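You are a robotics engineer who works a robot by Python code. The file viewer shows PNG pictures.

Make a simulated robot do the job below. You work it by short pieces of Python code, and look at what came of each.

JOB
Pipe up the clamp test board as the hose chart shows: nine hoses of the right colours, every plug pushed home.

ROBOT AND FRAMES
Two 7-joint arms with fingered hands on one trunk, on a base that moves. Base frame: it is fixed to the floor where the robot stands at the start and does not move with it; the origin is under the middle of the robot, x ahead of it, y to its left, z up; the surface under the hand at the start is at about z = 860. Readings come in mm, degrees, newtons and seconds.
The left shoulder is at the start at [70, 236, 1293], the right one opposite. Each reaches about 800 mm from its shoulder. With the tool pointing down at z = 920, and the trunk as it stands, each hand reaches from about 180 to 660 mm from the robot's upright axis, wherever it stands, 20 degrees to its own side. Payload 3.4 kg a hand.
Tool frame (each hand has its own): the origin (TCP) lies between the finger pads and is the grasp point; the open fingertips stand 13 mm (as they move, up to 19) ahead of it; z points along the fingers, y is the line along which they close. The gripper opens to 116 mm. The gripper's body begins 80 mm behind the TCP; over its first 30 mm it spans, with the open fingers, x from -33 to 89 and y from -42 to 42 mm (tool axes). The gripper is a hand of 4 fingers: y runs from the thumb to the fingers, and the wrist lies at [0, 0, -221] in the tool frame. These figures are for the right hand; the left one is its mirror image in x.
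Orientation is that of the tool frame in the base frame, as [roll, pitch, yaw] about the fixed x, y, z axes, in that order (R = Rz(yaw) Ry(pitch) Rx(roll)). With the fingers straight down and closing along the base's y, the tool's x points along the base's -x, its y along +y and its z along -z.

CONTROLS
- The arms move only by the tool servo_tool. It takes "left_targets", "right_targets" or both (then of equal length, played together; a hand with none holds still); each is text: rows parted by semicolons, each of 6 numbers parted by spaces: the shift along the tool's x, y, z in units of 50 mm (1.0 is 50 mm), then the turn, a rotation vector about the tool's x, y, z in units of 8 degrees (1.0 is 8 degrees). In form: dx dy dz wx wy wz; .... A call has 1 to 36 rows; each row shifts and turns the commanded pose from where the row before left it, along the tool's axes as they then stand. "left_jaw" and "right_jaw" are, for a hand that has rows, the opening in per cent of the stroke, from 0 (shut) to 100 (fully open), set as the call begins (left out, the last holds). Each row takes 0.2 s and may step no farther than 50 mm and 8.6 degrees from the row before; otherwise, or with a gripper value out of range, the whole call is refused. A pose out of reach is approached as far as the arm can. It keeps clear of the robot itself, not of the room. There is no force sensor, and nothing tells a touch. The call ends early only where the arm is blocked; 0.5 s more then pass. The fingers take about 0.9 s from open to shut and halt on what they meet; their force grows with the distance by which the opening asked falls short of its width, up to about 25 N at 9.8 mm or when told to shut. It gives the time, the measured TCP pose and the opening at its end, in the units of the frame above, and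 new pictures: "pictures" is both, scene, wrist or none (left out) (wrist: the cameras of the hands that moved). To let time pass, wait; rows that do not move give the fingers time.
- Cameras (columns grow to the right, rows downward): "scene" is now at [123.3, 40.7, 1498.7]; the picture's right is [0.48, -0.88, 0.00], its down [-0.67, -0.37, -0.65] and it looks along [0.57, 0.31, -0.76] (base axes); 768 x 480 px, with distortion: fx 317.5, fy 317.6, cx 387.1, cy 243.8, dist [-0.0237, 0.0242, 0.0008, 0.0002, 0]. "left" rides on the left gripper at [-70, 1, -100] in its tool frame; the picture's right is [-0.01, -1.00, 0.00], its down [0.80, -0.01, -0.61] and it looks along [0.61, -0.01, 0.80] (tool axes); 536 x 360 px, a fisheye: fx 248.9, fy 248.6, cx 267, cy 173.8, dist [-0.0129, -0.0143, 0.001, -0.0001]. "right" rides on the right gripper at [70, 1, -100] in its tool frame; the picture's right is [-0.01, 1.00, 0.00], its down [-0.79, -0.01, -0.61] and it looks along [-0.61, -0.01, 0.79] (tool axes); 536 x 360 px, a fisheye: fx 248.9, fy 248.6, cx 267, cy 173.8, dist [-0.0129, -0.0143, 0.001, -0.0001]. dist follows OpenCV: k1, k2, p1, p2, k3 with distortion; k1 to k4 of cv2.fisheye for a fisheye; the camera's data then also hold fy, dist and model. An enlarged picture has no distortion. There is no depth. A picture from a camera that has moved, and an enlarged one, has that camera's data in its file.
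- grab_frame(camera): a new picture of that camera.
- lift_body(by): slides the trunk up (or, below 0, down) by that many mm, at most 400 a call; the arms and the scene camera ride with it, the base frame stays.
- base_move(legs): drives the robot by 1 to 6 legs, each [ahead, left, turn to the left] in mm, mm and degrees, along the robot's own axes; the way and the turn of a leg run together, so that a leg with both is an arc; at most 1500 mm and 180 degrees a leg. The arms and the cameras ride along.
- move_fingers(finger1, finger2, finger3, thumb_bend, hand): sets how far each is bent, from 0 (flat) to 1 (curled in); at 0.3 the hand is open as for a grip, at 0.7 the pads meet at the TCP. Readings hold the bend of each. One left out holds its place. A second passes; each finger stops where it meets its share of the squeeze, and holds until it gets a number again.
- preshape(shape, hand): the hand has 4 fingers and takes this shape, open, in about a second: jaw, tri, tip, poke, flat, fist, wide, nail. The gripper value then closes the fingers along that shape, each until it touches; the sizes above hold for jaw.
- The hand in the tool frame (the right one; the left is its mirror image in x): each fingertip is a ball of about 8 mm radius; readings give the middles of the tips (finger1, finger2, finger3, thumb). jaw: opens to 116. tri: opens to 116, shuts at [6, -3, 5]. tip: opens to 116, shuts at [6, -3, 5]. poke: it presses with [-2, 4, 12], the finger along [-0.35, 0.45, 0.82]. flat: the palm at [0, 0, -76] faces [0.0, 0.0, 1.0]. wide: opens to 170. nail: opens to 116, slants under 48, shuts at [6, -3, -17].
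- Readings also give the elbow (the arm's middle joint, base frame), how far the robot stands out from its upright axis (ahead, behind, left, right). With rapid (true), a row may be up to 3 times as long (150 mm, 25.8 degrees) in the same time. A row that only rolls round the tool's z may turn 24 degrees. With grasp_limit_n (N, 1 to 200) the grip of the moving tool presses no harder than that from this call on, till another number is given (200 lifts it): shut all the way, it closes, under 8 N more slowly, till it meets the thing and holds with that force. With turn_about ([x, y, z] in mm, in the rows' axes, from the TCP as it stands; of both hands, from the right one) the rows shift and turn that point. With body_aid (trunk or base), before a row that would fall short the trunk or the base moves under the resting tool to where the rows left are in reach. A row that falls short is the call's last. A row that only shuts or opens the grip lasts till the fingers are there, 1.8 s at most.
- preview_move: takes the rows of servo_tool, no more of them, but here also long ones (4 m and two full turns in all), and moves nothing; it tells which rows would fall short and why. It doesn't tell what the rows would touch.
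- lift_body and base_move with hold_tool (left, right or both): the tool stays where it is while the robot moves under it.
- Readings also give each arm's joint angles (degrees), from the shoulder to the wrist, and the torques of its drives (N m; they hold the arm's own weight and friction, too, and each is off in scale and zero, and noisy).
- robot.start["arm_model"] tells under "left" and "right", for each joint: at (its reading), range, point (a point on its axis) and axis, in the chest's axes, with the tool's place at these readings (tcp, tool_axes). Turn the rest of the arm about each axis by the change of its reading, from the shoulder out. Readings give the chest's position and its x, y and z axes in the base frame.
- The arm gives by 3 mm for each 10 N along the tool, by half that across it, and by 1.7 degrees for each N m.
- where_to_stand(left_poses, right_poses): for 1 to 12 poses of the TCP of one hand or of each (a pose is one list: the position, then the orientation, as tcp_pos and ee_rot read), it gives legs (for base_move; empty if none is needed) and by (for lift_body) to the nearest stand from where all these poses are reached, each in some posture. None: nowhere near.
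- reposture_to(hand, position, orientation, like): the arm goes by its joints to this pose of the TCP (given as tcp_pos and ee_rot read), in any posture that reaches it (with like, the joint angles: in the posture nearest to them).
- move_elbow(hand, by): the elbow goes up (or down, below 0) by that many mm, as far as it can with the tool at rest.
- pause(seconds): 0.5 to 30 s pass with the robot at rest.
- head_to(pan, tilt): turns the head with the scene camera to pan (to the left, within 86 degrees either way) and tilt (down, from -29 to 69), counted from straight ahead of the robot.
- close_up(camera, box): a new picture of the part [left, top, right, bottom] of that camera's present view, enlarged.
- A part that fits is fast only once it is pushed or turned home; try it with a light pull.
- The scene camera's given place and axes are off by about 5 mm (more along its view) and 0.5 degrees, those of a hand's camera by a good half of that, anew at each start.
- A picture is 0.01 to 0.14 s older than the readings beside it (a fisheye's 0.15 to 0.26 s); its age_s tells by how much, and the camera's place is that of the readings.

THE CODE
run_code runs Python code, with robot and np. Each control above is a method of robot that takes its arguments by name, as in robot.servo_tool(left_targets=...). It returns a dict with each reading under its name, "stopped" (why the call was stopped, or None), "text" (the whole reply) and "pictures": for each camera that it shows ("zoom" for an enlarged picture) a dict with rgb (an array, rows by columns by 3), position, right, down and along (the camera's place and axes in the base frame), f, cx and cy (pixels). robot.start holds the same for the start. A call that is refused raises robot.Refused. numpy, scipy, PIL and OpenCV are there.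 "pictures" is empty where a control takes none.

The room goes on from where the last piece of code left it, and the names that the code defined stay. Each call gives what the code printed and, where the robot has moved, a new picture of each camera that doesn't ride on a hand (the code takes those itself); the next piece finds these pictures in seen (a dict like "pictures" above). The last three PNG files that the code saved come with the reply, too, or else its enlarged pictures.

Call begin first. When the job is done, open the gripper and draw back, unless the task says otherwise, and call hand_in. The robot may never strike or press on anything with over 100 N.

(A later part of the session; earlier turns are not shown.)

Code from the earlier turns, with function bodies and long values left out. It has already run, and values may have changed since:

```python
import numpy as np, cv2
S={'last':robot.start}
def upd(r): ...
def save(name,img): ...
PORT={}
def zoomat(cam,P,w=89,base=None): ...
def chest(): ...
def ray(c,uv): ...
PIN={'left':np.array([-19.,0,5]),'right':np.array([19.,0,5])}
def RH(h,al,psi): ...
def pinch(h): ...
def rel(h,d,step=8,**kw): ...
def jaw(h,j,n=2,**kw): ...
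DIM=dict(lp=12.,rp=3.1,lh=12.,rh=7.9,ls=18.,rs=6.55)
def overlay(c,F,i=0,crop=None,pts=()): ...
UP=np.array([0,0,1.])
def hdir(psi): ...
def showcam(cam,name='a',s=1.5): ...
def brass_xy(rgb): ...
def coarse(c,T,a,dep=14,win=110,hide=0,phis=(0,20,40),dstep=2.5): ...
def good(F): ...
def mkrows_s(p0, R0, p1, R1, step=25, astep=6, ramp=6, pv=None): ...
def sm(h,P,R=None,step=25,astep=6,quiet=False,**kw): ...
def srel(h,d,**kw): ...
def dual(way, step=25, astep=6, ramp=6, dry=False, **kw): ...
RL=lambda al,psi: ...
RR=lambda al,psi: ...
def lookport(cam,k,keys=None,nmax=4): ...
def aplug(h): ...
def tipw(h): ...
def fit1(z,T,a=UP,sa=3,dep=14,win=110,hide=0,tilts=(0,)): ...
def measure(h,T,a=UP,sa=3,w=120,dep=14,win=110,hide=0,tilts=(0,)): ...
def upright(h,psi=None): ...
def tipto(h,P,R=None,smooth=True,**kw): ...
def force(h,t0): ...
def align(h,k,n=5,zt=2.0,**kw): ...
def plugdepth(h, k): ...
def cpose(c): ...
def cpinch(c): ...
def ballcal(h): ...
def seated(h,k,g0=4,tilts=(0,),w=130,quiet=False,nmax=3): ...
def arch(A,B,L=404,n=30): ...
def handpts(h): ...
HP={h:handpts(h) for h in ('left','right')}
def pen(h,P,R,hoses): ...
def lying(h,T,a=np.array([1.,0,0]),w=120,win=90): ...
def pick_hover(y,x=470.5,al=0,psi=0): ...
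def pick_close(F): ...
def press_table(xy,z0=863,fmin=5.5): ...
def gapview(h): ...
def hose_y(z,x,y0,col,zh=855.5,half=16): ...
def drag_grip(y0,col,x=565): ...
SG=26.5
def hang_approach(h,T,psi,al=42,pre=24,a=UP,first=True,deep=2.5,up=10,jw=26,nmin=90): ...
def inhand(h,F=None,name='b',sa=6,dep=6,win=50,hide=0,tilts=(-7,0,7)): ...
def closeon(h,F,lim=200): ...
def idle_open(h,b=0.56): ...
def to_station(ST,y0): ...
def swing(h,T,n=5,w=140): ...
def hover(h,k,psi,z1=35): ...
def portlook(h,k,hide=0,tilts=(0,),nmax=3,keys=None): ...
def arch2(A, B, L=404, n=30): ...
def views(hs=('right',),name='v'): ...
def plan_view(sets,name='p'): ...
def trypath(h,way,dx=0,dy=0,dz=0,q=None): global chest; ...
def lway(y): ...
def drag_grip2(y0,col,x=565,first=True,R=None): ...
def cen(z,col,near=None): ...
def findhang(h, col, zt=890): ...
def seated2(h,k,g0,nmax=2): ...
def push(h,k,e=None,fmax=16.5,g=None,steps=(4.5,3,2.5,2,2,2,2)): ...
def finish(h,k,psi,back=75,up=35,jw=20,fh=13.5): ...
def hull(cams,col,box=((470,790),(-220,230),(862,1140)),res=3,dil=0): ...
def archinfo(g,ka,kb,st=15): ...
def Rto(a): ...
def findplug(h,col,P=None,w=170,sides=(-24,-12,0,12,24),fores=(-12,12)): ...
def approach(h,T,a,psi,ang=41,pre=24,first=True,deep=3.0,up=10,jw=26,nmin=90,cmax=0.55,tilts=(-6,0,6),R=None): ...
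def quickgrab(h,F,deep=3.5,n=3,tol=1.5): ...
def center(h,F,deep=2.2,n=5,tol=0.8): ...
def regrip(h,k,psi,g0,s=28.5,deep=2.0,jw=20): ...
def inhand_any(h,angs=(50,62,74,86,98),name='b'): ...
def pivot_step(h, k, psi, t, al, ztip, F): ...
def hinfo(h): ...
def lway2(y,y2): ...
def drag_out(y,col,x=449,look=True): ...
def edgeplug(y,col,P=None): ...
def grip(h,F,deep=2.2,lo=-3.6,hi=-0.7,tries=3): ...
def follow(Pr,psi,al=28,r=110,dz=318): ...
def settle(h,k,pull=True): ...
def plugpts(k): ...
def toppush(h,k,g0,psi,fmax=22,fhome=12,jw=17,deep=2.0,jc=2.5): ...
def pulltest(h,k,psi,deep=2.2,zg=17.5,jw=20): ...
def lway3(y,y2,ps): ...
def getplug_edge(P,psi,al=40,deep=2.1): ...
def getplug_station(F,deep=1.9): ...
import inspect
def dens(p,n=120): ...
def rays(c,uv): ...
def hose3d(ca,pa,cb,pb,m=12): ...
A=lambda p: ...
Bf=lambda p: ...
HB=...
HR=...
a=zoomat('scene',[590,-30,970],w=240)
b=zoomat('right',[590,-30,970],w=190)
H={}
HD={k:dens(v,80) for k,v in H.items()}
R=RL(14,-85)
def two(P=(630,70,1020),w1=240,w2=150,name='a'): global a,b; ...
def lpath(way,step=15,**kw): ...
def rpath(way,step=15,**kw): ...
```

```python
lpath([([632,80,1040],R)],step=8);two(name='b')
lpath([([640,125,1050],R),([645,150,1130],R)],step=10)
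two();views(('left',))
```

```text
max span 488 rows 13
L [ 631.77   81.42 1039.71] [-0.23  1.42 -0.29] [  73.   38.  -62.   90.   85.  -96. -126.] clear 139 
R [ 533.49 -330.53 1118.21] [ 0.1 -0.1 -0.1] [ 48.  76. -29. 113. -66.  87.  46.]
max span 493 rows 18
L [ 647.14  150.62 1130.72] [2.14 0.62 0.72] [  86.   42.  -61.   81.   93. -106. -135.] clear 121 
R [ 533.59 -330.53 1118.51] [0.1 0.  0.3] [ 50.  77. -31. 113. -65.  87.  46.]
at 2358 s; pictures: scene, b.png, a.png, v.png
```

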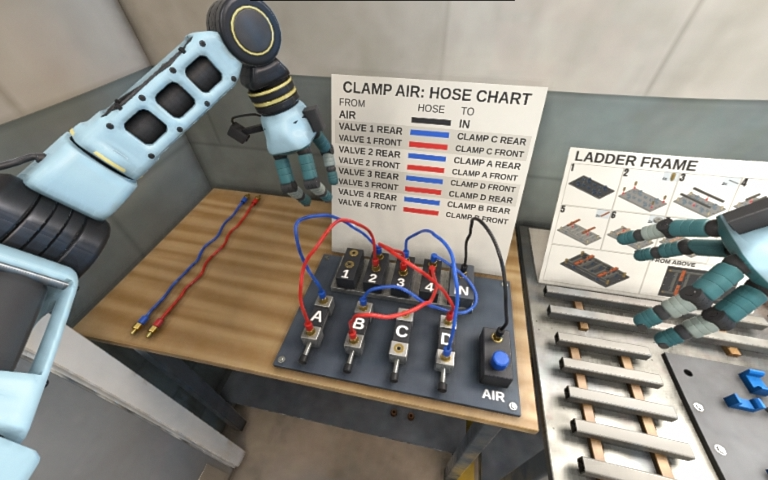

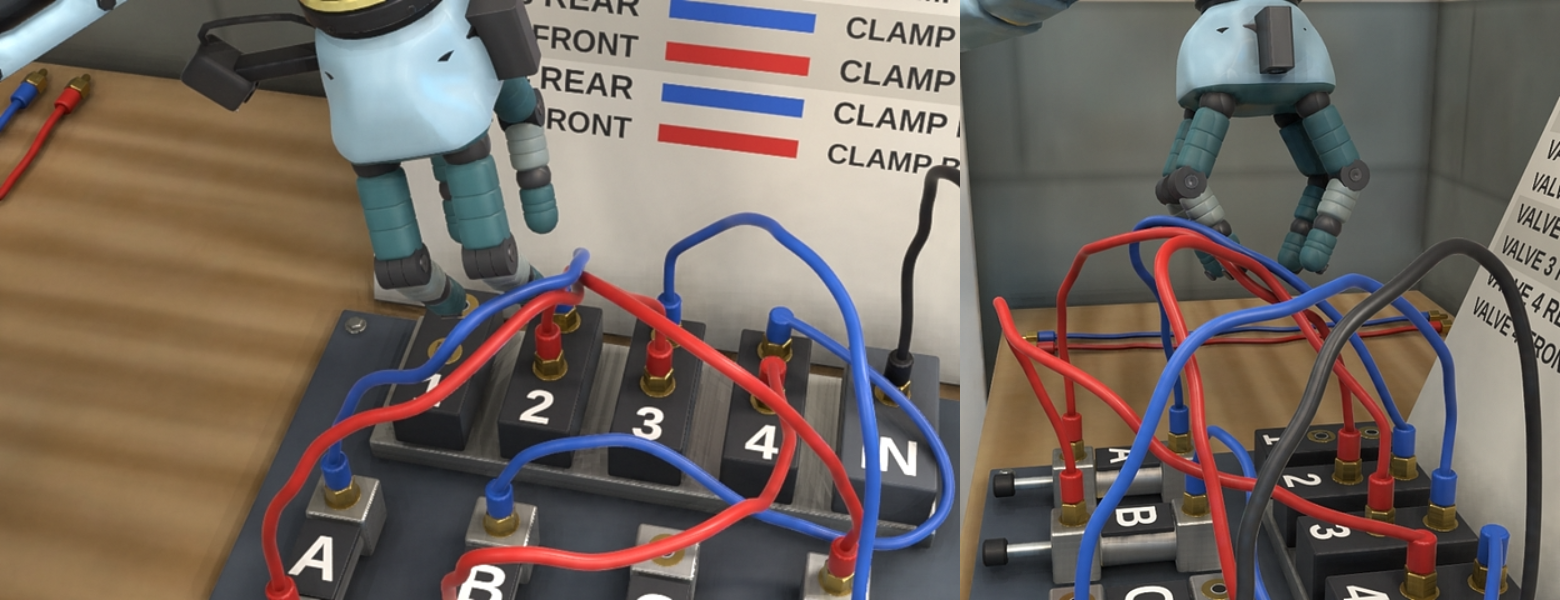

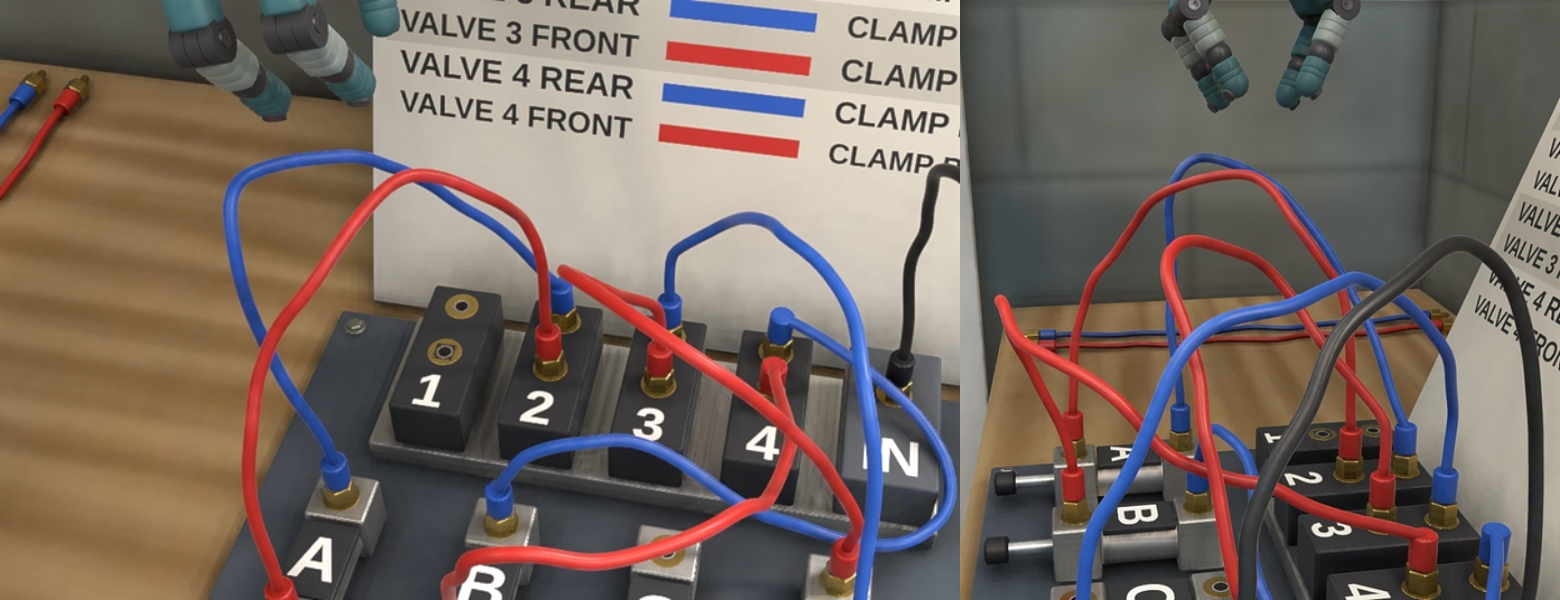

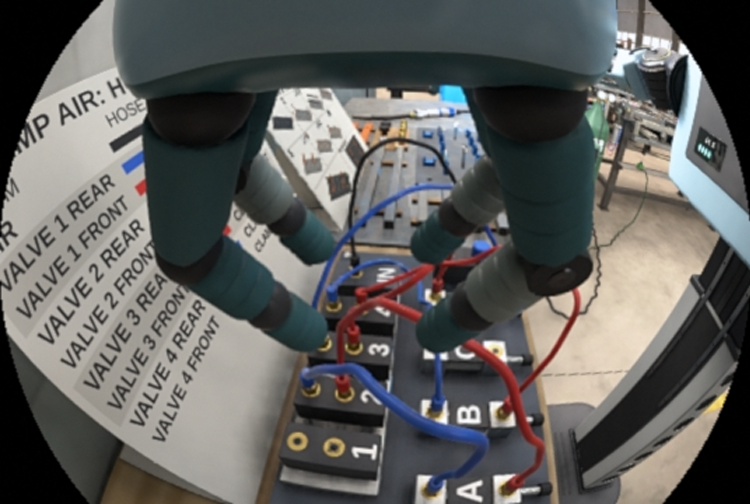

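```python
H['V2R']=hose3d(a,A([(560,287),(520,247),(470,208),(430,183),(385,163),(335,156),(270,168),(235,190),(232,250),(245,320),(285,395),(332,458)]),b,Bf([(1404,426),(1385,375),(1355,305),(1320,235),(1280,190),(1240,168),(1203,158),(1178,172),(1168,210),(1170,280),(1178,360),(1179,407)]),14)
H['V2F']=hose3d(a,A([(547,330),(541,260),(520,218),(470,188),(415,176),(380,197),(335,255),(285,320),(257,375),(250,470),(262,555),(278,595)]),b,Bf([(1349,430),(1350,350),(1345,290),(1305,235),(1268,185),(1235,174),(1180,187),(1140,215),(1115,260),(1088,300),(1075,360),(1072,415)]),14)
for k in ['V2R','V2F']: print(k,H[k].round().astype(int).tolist())
HD={k:dens(v,80) for k,v in H.items()}
for port in ('V1R','V1F'):
  for al in (35,45,55):
    for psi in (-85,-70,-55,-40):
        P=PORT[port]+[0,0,19]
        print(port,al,psi,{k:[int(pen('left',P+[0,0,dz],RL(al,psi),[HD[k]])) for dz in (0,25,50,80)] for k in ('V2R','V2F')},int(pen('left',P,RL(al,psi),[plugpts('V1R')])) if port=='V1F' else '')
```

```text
len 398 miss 0.4
len 396 miss 0.7
V2R [[718, 52, 945], [709, 64, 971], [700, 77, 997], [690, 92, 1023], [681, 110, 1045], [663, 119, 1068], [652, 145, 1077], [628, 161, 1086], [601, 165, 1078], [594, 166, 1049], [594, 166, 1018], [595, 161, 988], [596, 154, 958], [596, 145, 929]]
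V2F [[685, 52, 946], [684, 52, 976], [682, 55, 1006], [675, 63, 1034], [658, 70, 1059], [645, 87, 1078], [622, 105, 1086], [596, 117, 1078], [575, 132, 1062], [561, 145, 1038], [545, 149, 1013], [533, 149, 985], [527, 150, 955], [523, 147, 925]]
V1R 35 -85 {'V2R': [-12, 0, 12, -3], 'V2F': [-20, -20, -18, -15]} 
V1R 35 -70 {'V2R': [-5, 7, 4, 2], 'V2F': [-18, -15, -9, -11]} 
V1R 35 -55 {'V2R': [4, 11, 7, 10], 'V2F': [-9, -6, -4, -13]} 
V1R 35 -40 {'V2R': [24, 22, 13, 8], 'V2F': [-7, -6, -8, -9]} 
V1R 45 -85 {'V2R': [-13, 0, 9, 3], 'V2F': [-23, -23, -22, -21]} 
V1R 45 -70 {'V2R': [-7, 2, 12, -3], 'V2F': [-23, -22, -16, -15]} 
V1R 45 -55 {'V2R': [-4, 7, 7, 7], 'V2F': [-16, -12, -7, -12]} 
V1R 45 -40 {'V2R': [15, 22, 19, 12], 'V2F': [-8, -6, -5, -13]} 
V1R 55 -85 {'V2R': [-15, -2, 6, 10], 'V2F': [-28, -27, -25, -25]} 
V1R 55 -70 {'V2R': [-10, 0, 9, 4], 'V2F': [-27, -26, -23, -18]} 
V1R 55 -55 {'V2R': [-7, 3, 7, 3], 'V2F': [-23, -19, -13, -13]} 
V1R 55 -40 {'V2R': [3, 9, 20, 16], 'V2F': [-13, -10, -5, -12]} 
V1F 35 -85 {'V2R': [-1, 11, 15, 5], 'V2F': [-21, -20, -17, -2]} -3
V1F 35 -70 {'V2R': [6, 15, 12, 11], 'V2F': [-14, -13, -10, 3]} -8
V1F 35 -55 {'V2R': [21, 27, 12, 4], 'V2F': [-11, -10, -6, 10]} -9
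V1F 35 -40 {'V2R': [34, 40, 17, 7], 'V2F': [-9, -2, 1, 8]} -4
V1F 45 -85 {'V2R': [-12, -4, 8, 0], 'V2F': [-25, -23, -18, -7]} -4
V1F 45 -70 {'V2R': [-3, 1, 15, 10], 'V2F': [-18, -16, -12, -1]} -9
V1F 45 -55 {'V2R': [4, 14, 15, 12], 'V2F': [-14, -13, -9, 4]} -12
V1F 45 -40 {'V2R': [27, 30, 28, 17], 'V2F': [-11, -10, -3, 11]} -9
V1F 55 -85 {'V2R': [-17, -7, -1, 7], 'V2F': [-29, -27, -21, -11]} -4
V1F 55 -70 {'V2R': [-17, -8, 1, 8], 'V2F': [-22, -21, -15, -7]} -9
V1F 55 -55 {'V2R': [0, 5, 14, 7], 'V2F': [-18, -17, -12, -1]} -12
V1F 55 -40 {'V2R': [26, 26, 27, 11], 'V2F': [-11, -11, -8, 7]} -14
at 2358 s; pictures: none, as the robot has not moved
```

```python
lpath([([650,260,1140],RL(18,-55)),([640,330,1100],RL(20,-20))],step=22)
r=upd(robot.base_move(legs=[[-90,0,0]]));print(r['stopped'],pinch('left'),pinch('right'),chest()[0]);cp,cR=chest()
```

```text
max span 669 rows 16
L [ 638.25  329.28 1100.99] [-1.75 -0.72  0.99] [ 74.  69. -55.  90.  85. -90. -91.] clear 19 
R [ 533.39 -329.83 1118.41] [-0.2  0.7 -0.1] [ 50.  77. -31. 113. -65.  87.  46.]
None [ 548.53  328.77 1100.53] [ 443.89 -328.03 1118.81] [  22.2  -68.8 1232.7]
at 2363 s; pictures: scene
```

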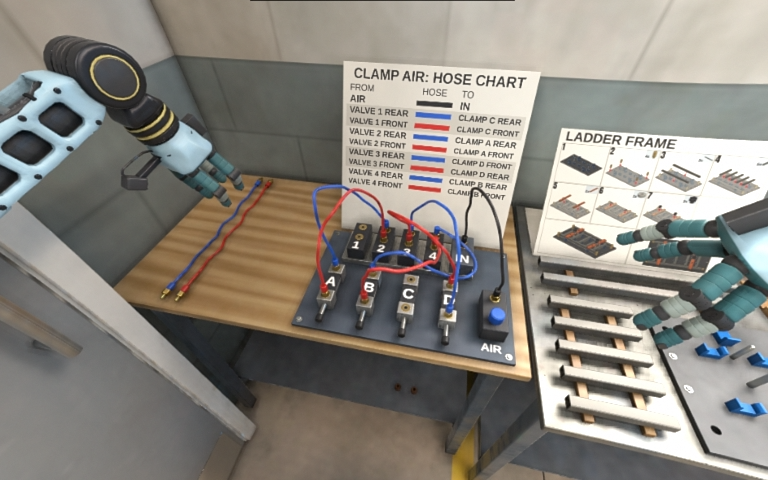

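```python
q0=np.array(S['last']['left_joint angles'])
for y in (477,512):
  for x in (565,590):
    for psi in (0,12,24):
        print(y,x,psi);trypath('left',[([x,400,980],RL(20,psi)),([x+12,y,890],RL(20,psi)),([x,y,860],RL(20,psi))])
```

```text
477 565 0
   [565 400 980] [ 63.  70. -60.  81.  77. -72. -81.] 0.0 46 [ 200.  413. 1192.]
   [577 477 890] [  57.   60.  -60.   53.   81.  -62. -102.] 0.0 33 [ 228.  391. 1161.]
   [565 477 860] [  53.   61.  -60.   54.   83.  -58. -102.] 0.0 28 [ 221.  393. 1152.]
477 565 12
   [565 400 980] [ 63.  69. -60.  82.  72. -74. -67.] 0.0 50 [ 203.  412. 1191.]
   [577 477 890] [ 57.  61. -61.  56.  76. -61. -86.] 0.0 37 [ 227.  392. 1161.]
   [565 477 860] [ 53.  62. -61.  57.  77. -57. -85.] 0.0 33 [ 219.  394. 1153.]
477 565 24
   [565 400 980] [ 63.  68. -61.  83.  68. -77. -53.] 0.0 54 [ 208.  409. 1189.]
   [577 477 890] [ 57.  60. -61.  57.  70. -62. -70.] 0.0 43 [ 228.  391. 1161.]
   [565 477 860] [ 53.  61. -62.  58.  71. -58. -69.] 0.0 39 [ 221.  393. 1152.]
477 590 0
   [590 400 980] [ 65.  64. -60.  72.  76. -74. -84.] 0.0 53 [ 225.  400. 1186.]
   [602 477 890] [  62.   52.  -59.   40.   79.  -63. -108.] 0.0 55 [ 261.  366. 1158.]
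   [590 477 860] [  57.   53.  -59.   41.   80.  -59. -108.] 0.0 51 [ 252.  369. 1147.]
477 590 12
   [590 400 980] [ 65.  63. -60.  74.  71. -75. -70.] 0.0 57 [ 227.  398. 1185.]
   [602 477 890] [ 61.  53. -60.  44.  74. -62. -91.] 0.0 59 [ 258.  369. 1157.]
   [590 477 860] [ 57.  54. -60.  45.  75. -58. -90.] 0.0 55 [ 249.  372. 1147.]
477 590 24
   [590 400 980] [ 66.  62. -61.  75.  66. -77. -56.] 0.0 60 [ 232.  395. 1184.]
   [602 477 890] [ 61.  53. -61.  46.  69. -63. -75.] 0.0 63 [ 258.  368. 1157.]
   [590 477 860] [ 57.  54. -61.  47.  70. -59. -74.] 0.0 59 [ 249.  371. 1146.]
512 565 0
   [565 400 980] [ 63.  70. -60.  81.  77. -72. -81.] 0.0 46 [ 200.  413. 1192.]
   [577 512 890] [  60.   56.  -58.   39.   83.  -63. -113.] 0.0 18 [ 247.  379. 1161.]
   [565 512 860] [  56.   57.  -58.   40.   84.  -59. -113.] 0.0 12 [ 238.  381. 1150.]
512 565 12
   [565 400 980] [ 63.  69. -60.  82.  72. -74. -67.] 0.0 50 [ 203.  412. 1191.]
   [577 512 890] [ 59.  57. -59.  44.  78. -62. -96.] 0.0 27 [ 241.  383. 1160.]
   [565 512 860] [ 55.  58. -59.  45.  79. -58. -96.] 0.0 21 [ 233.  385. 1150.]
512 565 24
   [565 400 980] [ 63.  68. -61.  83.  68. -77. -53.] 0.0 54 [ 208.  409. 1189.]
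   [577 512 890] [ 59.  58. -60.  46.  72. -62. -80.] 0.0 37 [ 240.  383. 1160.]
   [565 512 860] [ 55.  58. -60.  47.  74. -58. -79.] 0.0 31 [ 232.  385. 1150.]
512 590 0
   [590 400 980] [ 65.  64. -60.  72.  76. -74. -84.] 0.0 53 [ 225.  400. 1186.]
   [602 512 890] [  70.   42.  -57.   12.   79.  -63. -126.] 1.8 43 [ 302.  329. 1173.]
   [590 512 860] [  66.   41.  -56.   11.   81.  -60. -127.] 0.4 36 [ 298.  329. 1160.]
512 590 12
   [590 400 980] [ 65.  63. -60.  74.  71. -75. -70.] 0.0 57 [ 227.  398. 1185.]
   [602 512 890] [  67.   46.  -58.   24.   75.  -62. -105.] 0.1 47 [ 285.  346. 1165.]
   [590 512 860] [  61.   48.  -57.   27.   77.  -59. -104.] 0.0 40 [ 274.  351. 1150.]
512 590 24
   [590 400 980] [ 66.  62. -61.  75.  66. -77. -56.] 0.0 60 [ 232.  395. 1184.]
   [602 512 890] [ 65.  47. -59.  29.  70. -62. -87.] 0.1 55 [ 280.  350. 1162.]
   [590 512 860] [ 61.  49. -58.  31.  72. -58. -86.] 0.0 50 [ 270.  355. 1149.]
at 2363 s; pictures: none, as the robot has not moved
```

```python
lpath([([565,380,1010],RL(20,8)),([587,465,950],RL(20,12))],step=20)
out=drag_grip2(477,'red',x=575,R=RL(20,12));print(out)
```

```text
max span 823 rows 16
L [588.52 465.45 950.57] [1.52 0.45 0.57] [ 62.  62. -58.  61.  74. -70. -83.] clear 40 
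R [ 443.99 -327.73 1118.61] [ 0.1  0.3 -0.2] [ 50.  77. -31. 113. -65.  87.  46.]
left pinch [586.35 476.93 889.01] err [-0.65 -0.07 -0.99] q [ 57.  59. -58.  54.  74. -62. -86.] clear 43
hose y 482.75
  z 860.2 [0.22 0.94 2.86]
  z 859.9 [1.16 1.32 3.86]
  z 860.4 [0.56 1.3  6.74]
[[-18.8, 14.3, 5.6], [19.5, 12.7, 4.9], [19.2, -13.4, 5.1], [-18.1, -13.8, 5.4]]
[[-19.6, 8.9, 5.8], [19.4, 5.8, 6.6], [18.1, -4.7, 5.5], [-17.5, -4.9, 6.6]]
gap 13.3 [571.51 485.09 861.46]
(np.float64(482.375), 13.3)
at 2379 s; pictures: scene, a.png
```

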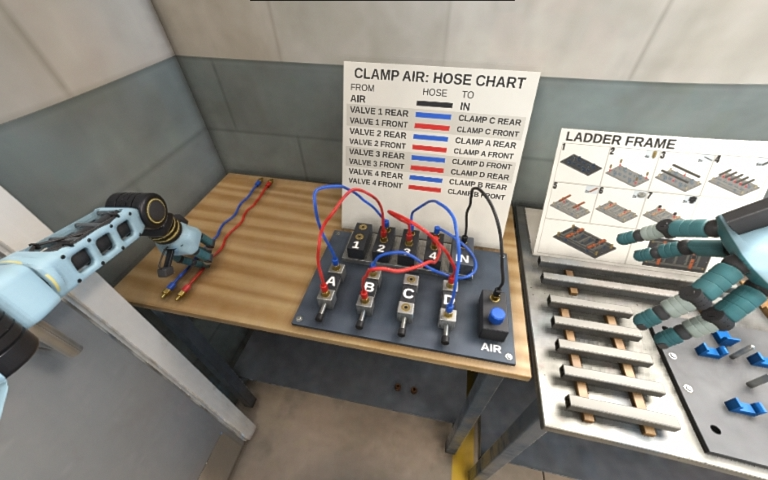

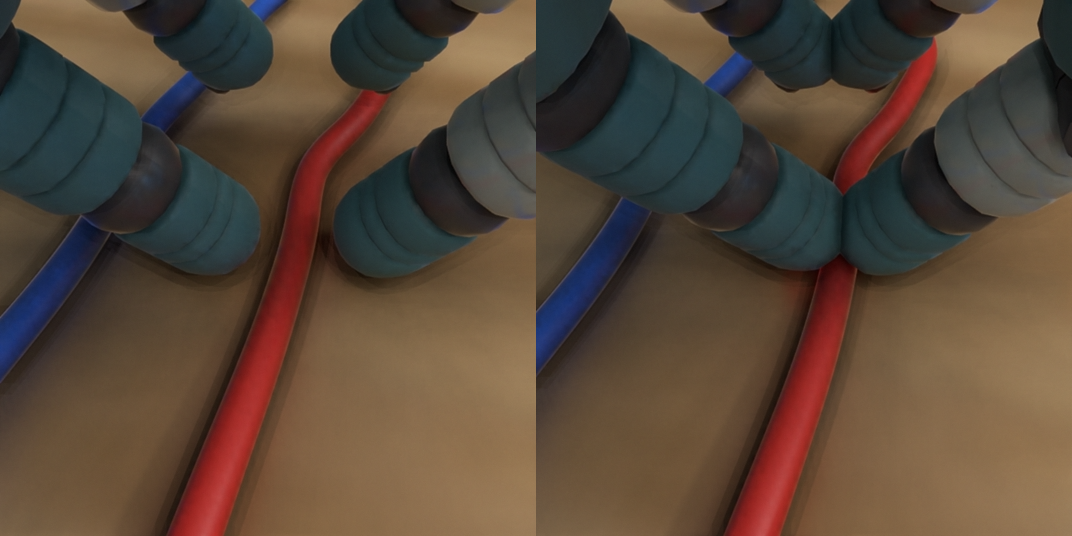

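```python
sm('left',[555,445,863],RL(20,12),step=8)
z=zoomat('left',pinch('left'),w=200);save('a',z['rgb'][::-1,::-1])
```

```text
left pinch [555.7  445.53 861.99] err [ 0.7   0.53 -1.01] q [ 51.  66. -63.  70.  74. -57. -75.] clear 38
at 2382 s; pictures: scene, a.png
```

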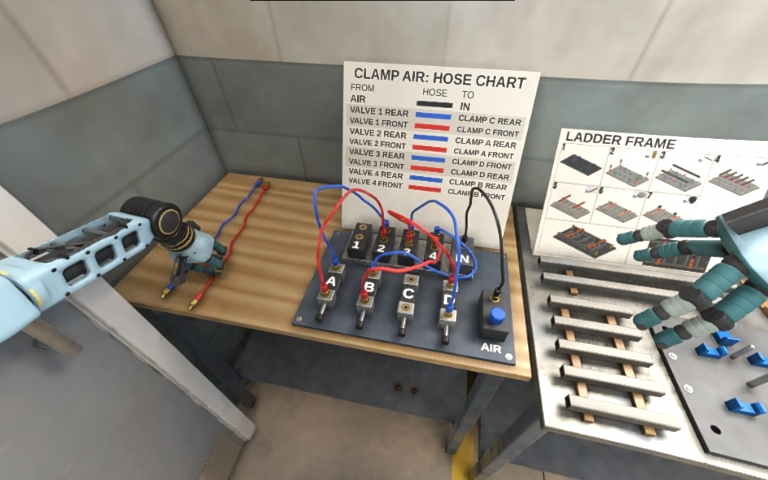

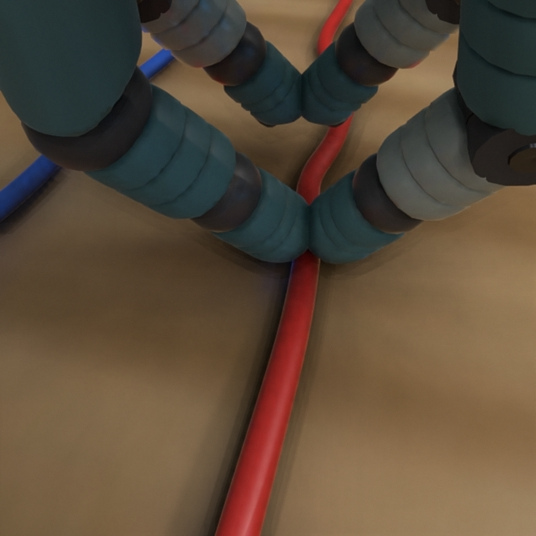

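```python
lpath([([530,370,863.5],RL(20,11)),([500,305,863.5],RL(20,9)),([480,290,863.5],RL(20,8)),([457,290,863.5],RL(20,6))],step=10)
z=zoomat('left',pinch('left'),w=260);s=zoomat('scene',[450,330,840],w=200)
save('a',np.hstack([cv2.resize(z['rgb'][::-1,::-1],(480,480)),s['rgb']]))
```

```text
max span 823 rows 25
L [457.23 289.22 864.77] [ 0.23 -0.78  1.27] [ 42.  79. -66. 115.  56. -58. -40.] clear 67 
R [ 444.07 -328.45 1119.13] [ 0.  -0.4 -0.1] [ 50.  76. -31. 113. -65.  87.  46.]
at 2388 s; pictures: scene, a.png
```

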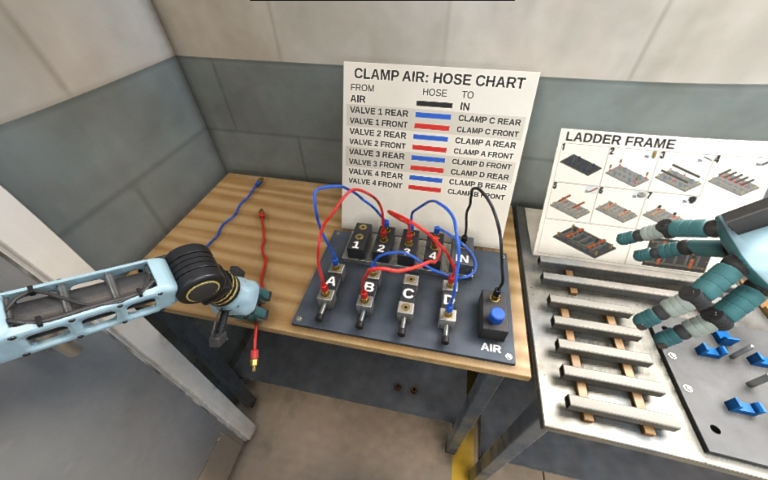

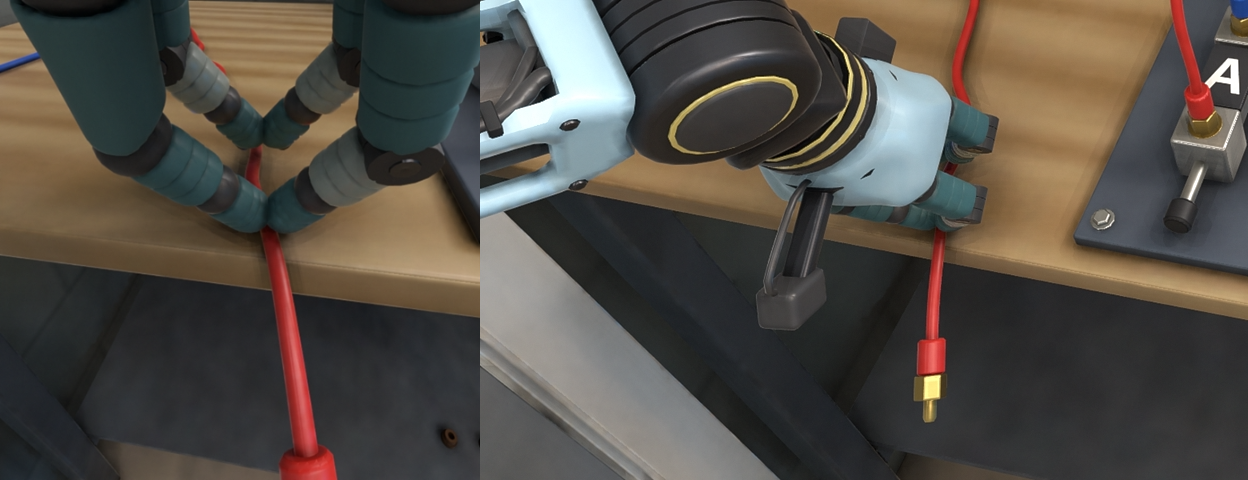

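```python
rel('left',[0,0,-2],step=2);jaw('left',20,4);rel('left',[0,0,36],step=6);upd(robot.pause(seconds=1.0))
z=zoomat('left',[420,288,840],w=260);s=zoomat('scene',[450,330,840],w=200)
save('a',np.hstack([cv2.resize(z['rgb'][::-1,::-1],(480,480)),s['rgb']]))
cp,cR=chest();trypath('left',[([520,360,950],RL(20,12)),([580,470,940],RL(20,16)),([592,515,890],RL(20,16)),([580,515,860],RL(20,16))])
```

```text
[520 360 950] [ 52.  76. -58.  99.  70. -70. -55.] 0.0 63 [ 168.  425. 1191.]
   [580 470 940] [ 60.  63. -57.  62.  72. -69. -78.] 0.0 38 [ 223.  398. 1173.]
   [592 515 890] [ 62.  51. -56.  33.  73. -62. -96.] 0.0 40 [ 266.  363. 1159.]
   [580 515 860] [ 58.  52. -56.  35.  75. -59. -95.] 0.0 33 [ 256.  366. 1147.]
at 2393 s; pictures: scene, a.png
```

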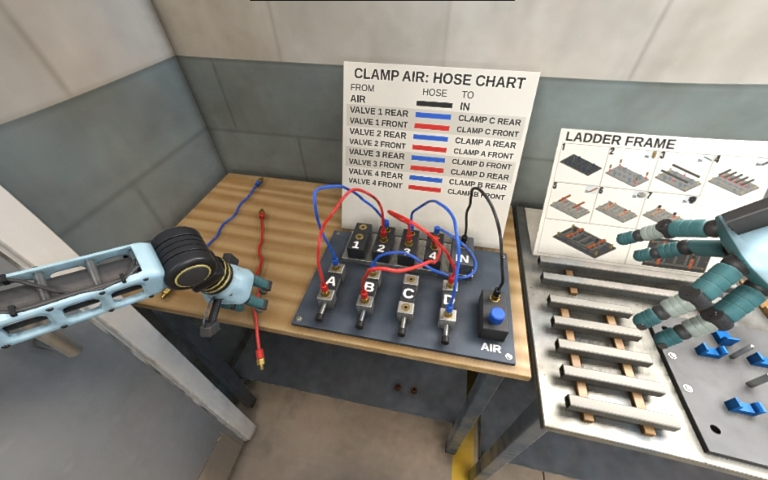

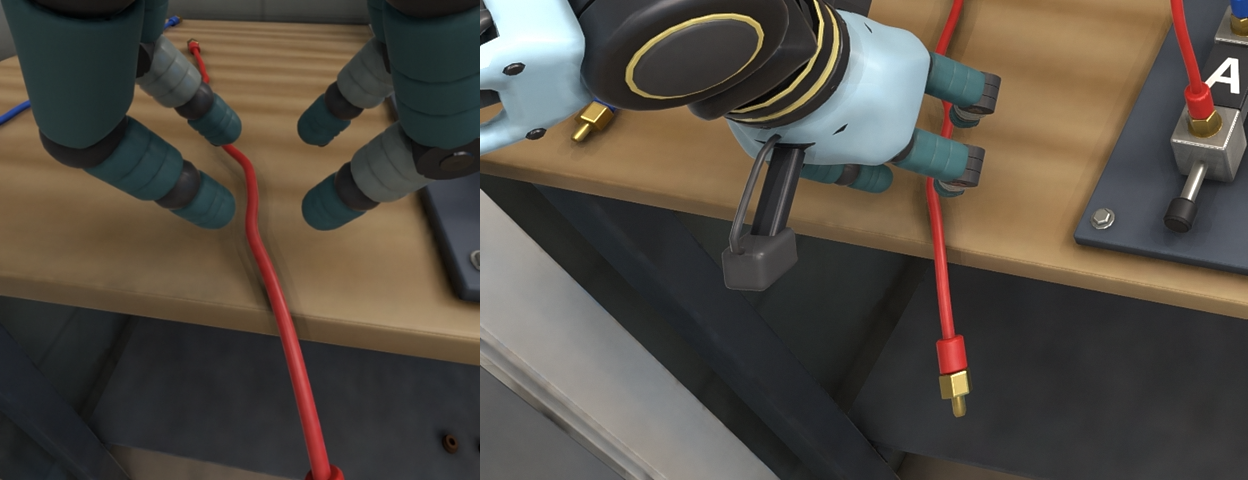

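```python
lpath([([520,360,950],RL(20,12)),([580,465,935],RL(20,17))],step=20)
out=drag_grip2(516,'blue',x=580,R=RL(20,18));print(out)
```

```text
max span 826 rows 17
L [579.73 467.44 933.35] [-0.27  2.44 -1.65] [ 59.  64. -58.  64.  72. -68. -76.] clear 39 
R [ 444.07 -328.05 1119.23] [0.  0.4 0.1] [ 50.  77. -31. 113. -65.  86.  46.]
left pinch [594.84 515.06 890.68] err [ 2.84 -0.94  0.68] q [ 62.  52. -56.  36.  72. -63. -93.] clear 43
hose y 519.5
  z 860.0 [2.3  0.31 3.25]
  z 860.1 [0.47 0.79 8.  ]
[[-19.7, 12.7, 3.2], [19.3, 13.6, 4.5], [19.3, -13.5, 4.5], [-17.5, -13.8, 4.9]]
[[-19.5, 7.9, 5.8], [18.4, 4.9, 5.7], [19.0, -6.1, 6.3], [-17.8, -5.3, 6.2]]
gap 13.8 [577.73 518.67 862.48]
(np.float64(518.125), 13.8)
at 2410 s; pictures: scene, a.png
```

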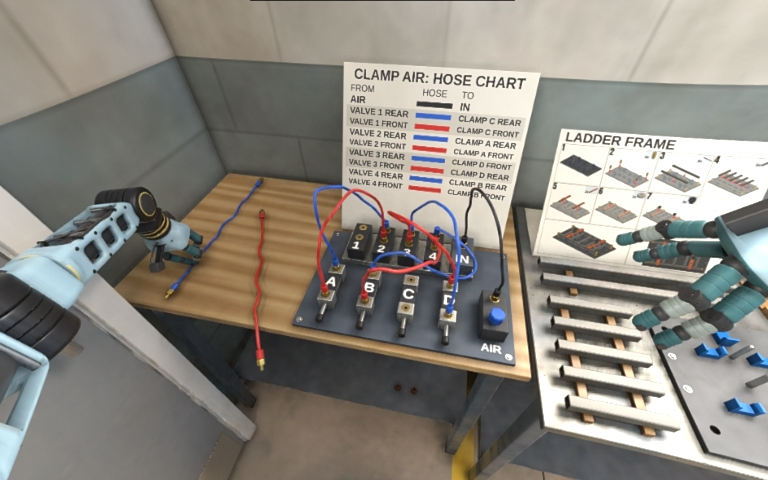

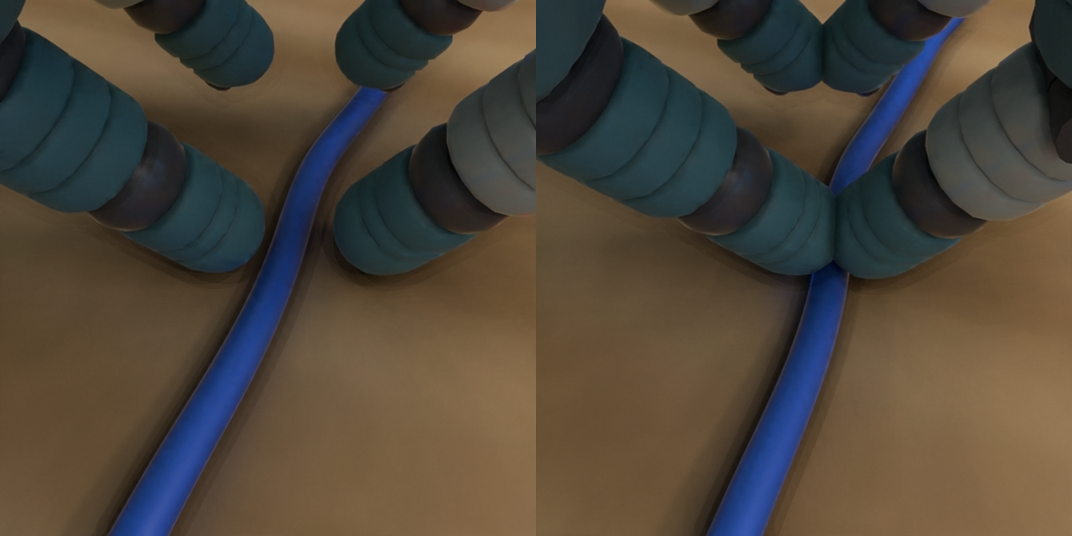

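```python
lpath([([564,470,863],RL(20,16)),([535,410,863.5],RL(20,13)),([505,378,863.5],RL(20,11)),([485,372,863.5],RL(20,9)),([463,372,863.5],RL(20,7))],step=10)
z=zoomat('left',pinch('left'),w=260);s=zoomat('scene',[450,350,840],w=200)
save('a',np.hstack([cv2.resize(z['rgb'][::-1,::-1],(480,480)),s['rgb']]))
```

```text
max span 895 rows 26
L [463.24 371.22 862.56] [ 0.24 -0.78 -0.94] [ 38.  85. -62. 105.  66. -50. -55.] clear 61 
R [ 445.49 -329.33 1118.21] [-0.1 -0.4 -0.2] [ 50.  77. -31. 113. -65.  86.  46.]
at 2419 s; pictures: scene, a.png
```

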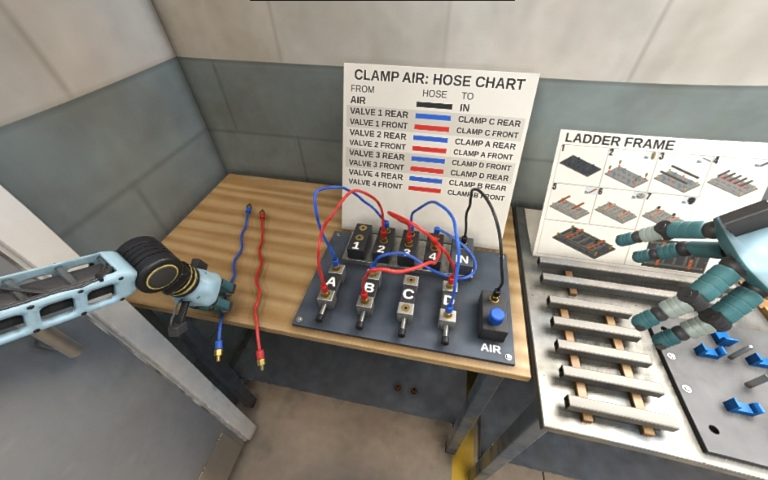

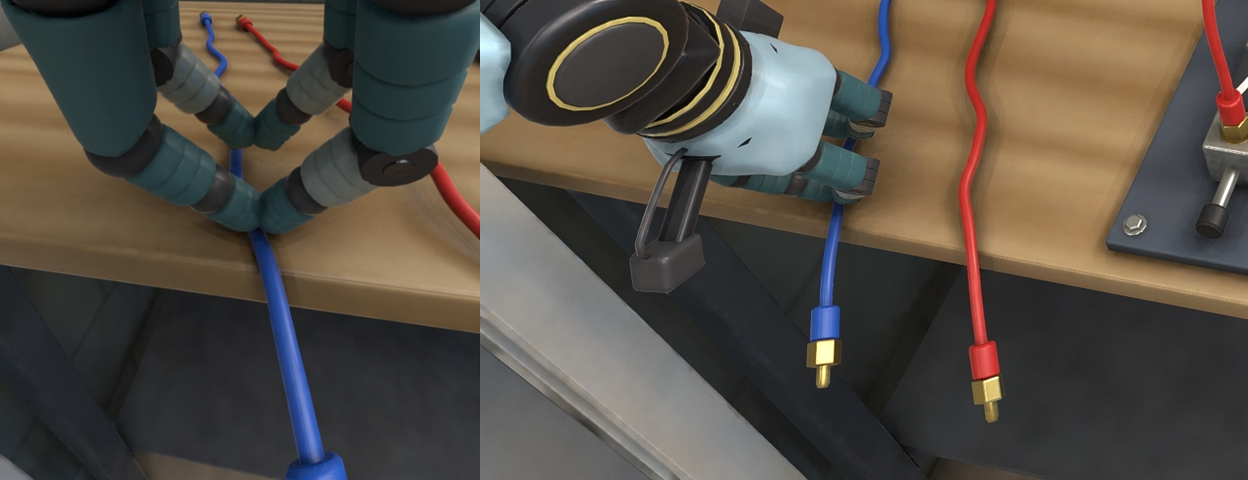

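```python
rel('left',[0,0,-2],step=2);jaw('left',20,4);rel('left',[0,0,36],step=6)
sm('left',[392,362,888],RL(20,6),step=12,left_jaw=24);upd(robot.pause(seconds=0.7))
F=edgeplug(366,'blue',P=[380,364,820]);print(F['T'],F['a'],np.degrees(np.arccos(F['a'][2])))
```

```text
left pinch [392.68 361.82 888.45] err [ 0.68 -0.18  0.45] q [ 40. 101. -69. 122.  66. -44. -50.] clear 57
0 [393.73 343.14 802.74] [0.16 0.17 0.97] 0.65 62
20 [384.69 349.03 802.93] [0.47 0.01 0.88] 0.83 52
40 [383.18 347.64 823.7 ] [0.81 0.06 0.58] 0.93 77
55 [380.44 348.31 831.62] [ 0.79 -0.03  0.61] 0.92 86
[393.73 343.14 802.74] [0.16 0.17 0.97] 13.617964988773434
at 2428 s; pictures: scene, b.png
```

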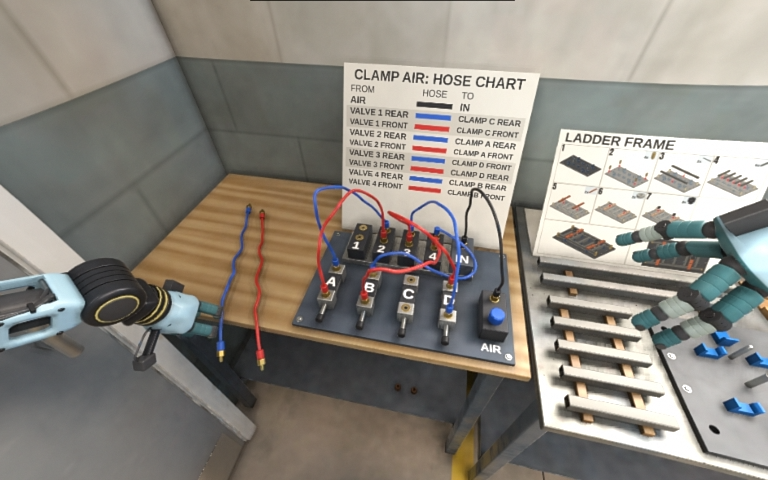

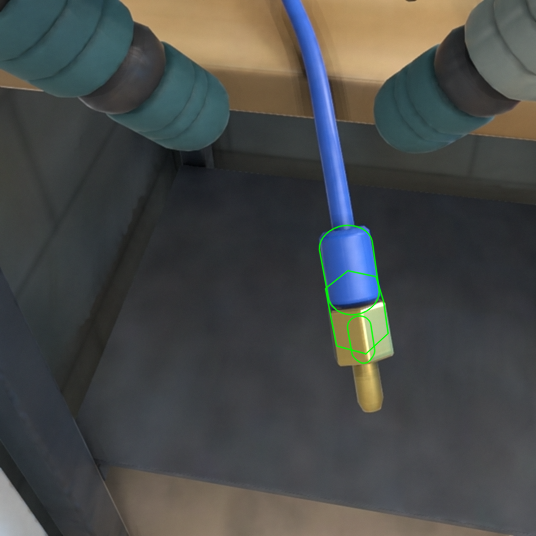

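```python
def edgeplug2(col,P,w=150):
    z=zoomat('left',P,w=w);uv,d=cen(z,col);X=z['position']+ray(z,uv)[0]*DIM['rs']*z['f']/d;c=[]
    for t in (45,58,70,82):
        for yw in (-10,0,10,20):
            a=np.sin(np.radians(t))*hdir(yw)+UP*np.cos(np.radians(t));T1,ph,mx=coarse(z,X-a*31.5,a,16,40,phis=(0,30),dstep=4);c.append((mx,t,yw,T1,a))
    c.sort(key=lambda t:-t[0]);best=None
    for mx,t,yw,T1,a in c[:3]:
        F=fit1(z,T1,a,sa=8,dep=6,win=30);print(t,yw,'%.1f'%mx,F['T'],F['a'],'%.2f'%F['cost'],F['ne'])
        if best is None or F['sc']>best['sc']: best=F
    save('b',overlay(z,best));return best
F=edgeplug2('blue',[380,352,830]);print(F['T'],F['a'],np.degrees(np.arccos(F['a'][2])),np.degrees(np.arctan2(F['a'][1],F['a'][0])))
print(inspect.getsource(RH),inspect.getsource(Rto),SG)
```

```text
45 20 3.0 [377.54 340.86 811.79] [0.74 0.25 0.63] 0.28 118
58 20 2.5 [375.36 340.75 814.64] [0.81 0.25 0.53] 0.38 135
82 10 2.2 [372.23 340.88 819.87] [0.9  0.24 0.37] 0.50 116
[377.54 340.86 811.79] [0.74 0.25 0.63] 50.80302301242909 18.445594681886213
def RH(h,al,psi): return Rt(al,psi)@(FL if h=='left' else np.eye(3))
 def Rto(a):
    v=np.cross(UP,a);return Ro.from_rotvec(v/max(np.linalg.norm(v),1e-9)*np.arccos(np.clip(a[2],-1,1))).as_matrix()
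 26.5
at 2428 s; pictures: b.png
```

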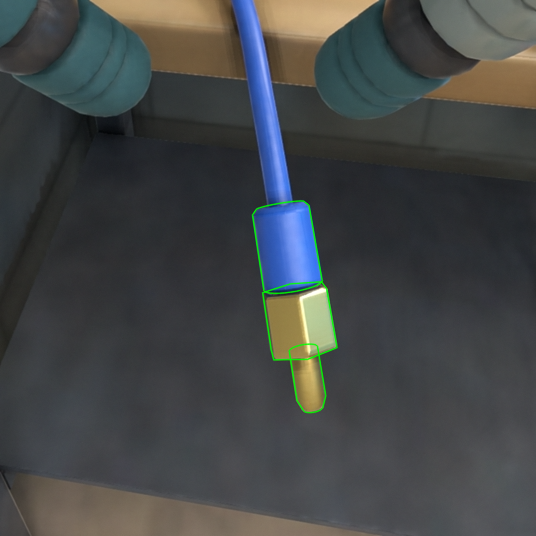

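```python
def edgeclr(P,R):
    Q=HP['left'];W=P+(Q[:,:3]-PIN['left'])@R.T
    d=np.hypot(np.maximum(446-W[:,0],0),np.maximum(np.maximum(W[:,2]-852,822-W[:,2]),0))-Q[:,3];return d.min()
Pg=F['T']+F['a']*SG+[1.3,0.4,-1.6]
for dx in (0,-8,-14):
  for al in (-6,0,5):
    print(dx,al,[round(edgeclr(Pg+[dx,0,-0.6*abs(dx)],RL(al,psi)),1) for psi in (0,9,18)])
```

```text
0 -6 [np.float64(-2.1), np.float64(-7.5), np.float64(-9.0)]
0 0 [np.float64(1.4), np.float64(-4.1), np.float64(-8.4)]
0 5 [np.float64(1.5), np.float64(-2.1), np.float64(-6.5)]
-8 -6 [np.float64(4.0), np.float64(-3.0), np.float64(-8.7)]
-8 0 [np.float64(8.0), np.float64(1.3), np.float64(-3.7)]
-8 5 [np.float64(9.5), np.float64(5.5), np.float64(0.5)]
-14 -6 [np.float64(10.0), np.float64(3.0), np.float64(-2.9)]
-14 0 [np.float64(13.4), np.float64(6.4), np.float64(0.5)]
-14 5 [np.float64(15.5), np.float64(9.9), np.float64(4.1)]
at 2428 s; pictures: none, as the robot has not moved
```

```python
sm('left',[470,368,905],RL(20,8),step=12,left_jaw=15)
out=drag_grip2(369,'blue',x=472,R=RL(20,8));print(out)
```

```text
left pinch [469.49 366.88 905.05] err [-0.51 -1.12  0.05] q [ 44.  86. -62. 108.  70. -56. -55.] clear 59
left pinch [485.47 369.01 890.56] err [1.47 0.01 0.56] q [ 44.  82. -62. 103.  69. -57. -57.] clear 63
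hose y 371.5
  z 860.1 [-0.31  0.27  4.43]
  z 860.6 [ 0.12 -0.06  7.62]
[[-19.4, 12.4, 4.1], [19.2, 13.8, 3.8], [18.8, -14.2, 4.4], [-19.6, -13.7, 3.9]]
[[-18.3, 11.1, 5.6], [18.9, 5.7, 5.8], [18.9, -4.3, 4.9], [-18.9, -7.0, 5.4]]
gap 17.7 [472.07 369.92 861.86]
(np.float64(367.5), 17.7)
at 2444 s; pictures: scene, a.png
```

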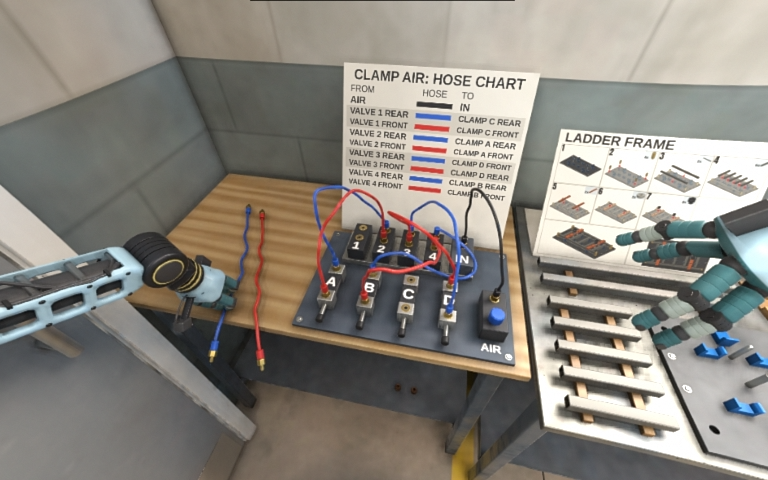

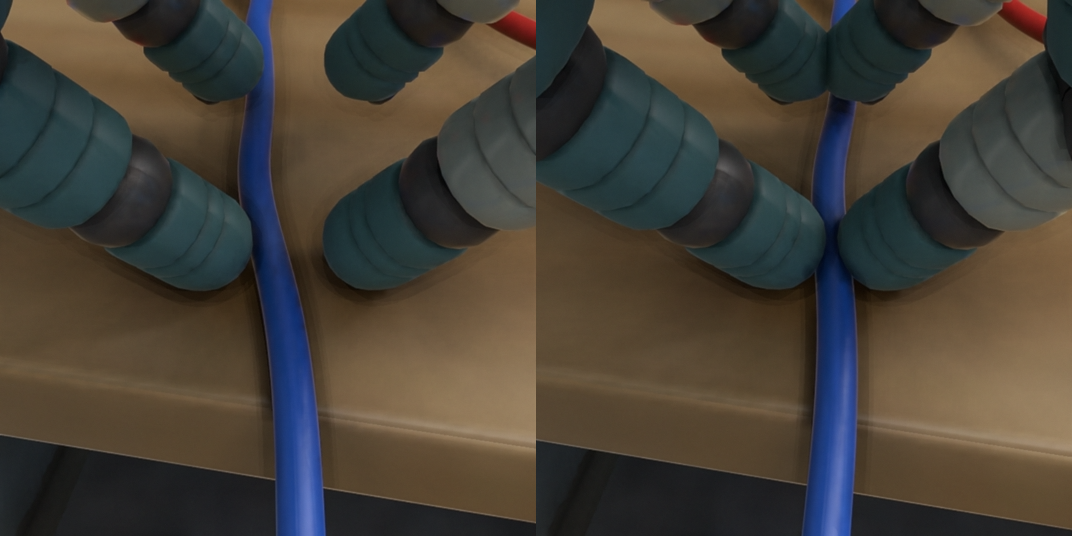

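```python
sm('left',[456,370,862.5],RL(20,4),step=5)
rel('left',[0,0,-2],step=2);jaw('left',20,4);rel('left',[0,0,36],step=6)
sm('left',[384,356,885],RL(14,6),step=12,left_jaw=24);upd(robot.pause(seconds=0.7))
F=edgeplug2('blue',[378,352,818]);print(F['T'],F['a'],np.degrees(np.arccos(F['a'][2])),np.degrees(np.arctan2(F['a'][1],F['a'][0])))
Pg=F['T']+F['a']*SG+[1.3,0.4,-1.6]
for al in (-6,0,5): print(al,[round(edgeclr(Pg,RL(al,psi)),1) for psi in (0,9,18)])
```

```text
left pinch [455.45 370.91 862.26] err [-0.55  0.91 -0.24] q [ 39.  86. -64. 106.  68. -48. -58.] clear 59
left pinch [384.01 357.34 885.95] err [0.01 1.34 0.95] q [ 37.  98. -65. 120.  72. -51. -54.] clear 56
45 20 2.8 [373.84 343.21 787.88] [0.66 0.21 0.72] 0.09 100
70 10 2.5 [365.59 342.47 800.01] [0.91 0.23 0.35] 0.32 103
82 10 2.5 [365.3  342.25 800.81] [0.91 0.23 0.34] 0.33 96
[373.84 343.21 787.88] [0.66 0.21 0.72] 43.53756034478292 17.410509351593205
-6 [np.float64(0.4), np.float64(-5.7), np.float64(-11.0)]
0 [np.float64(5.1), np.float64(-1.9), np.float64(-7.8)]
5 [np.float64(8.3), np.float64(1.2), np.float64(-4.8)]
at 2455 s; pictures: scene, b.png
```

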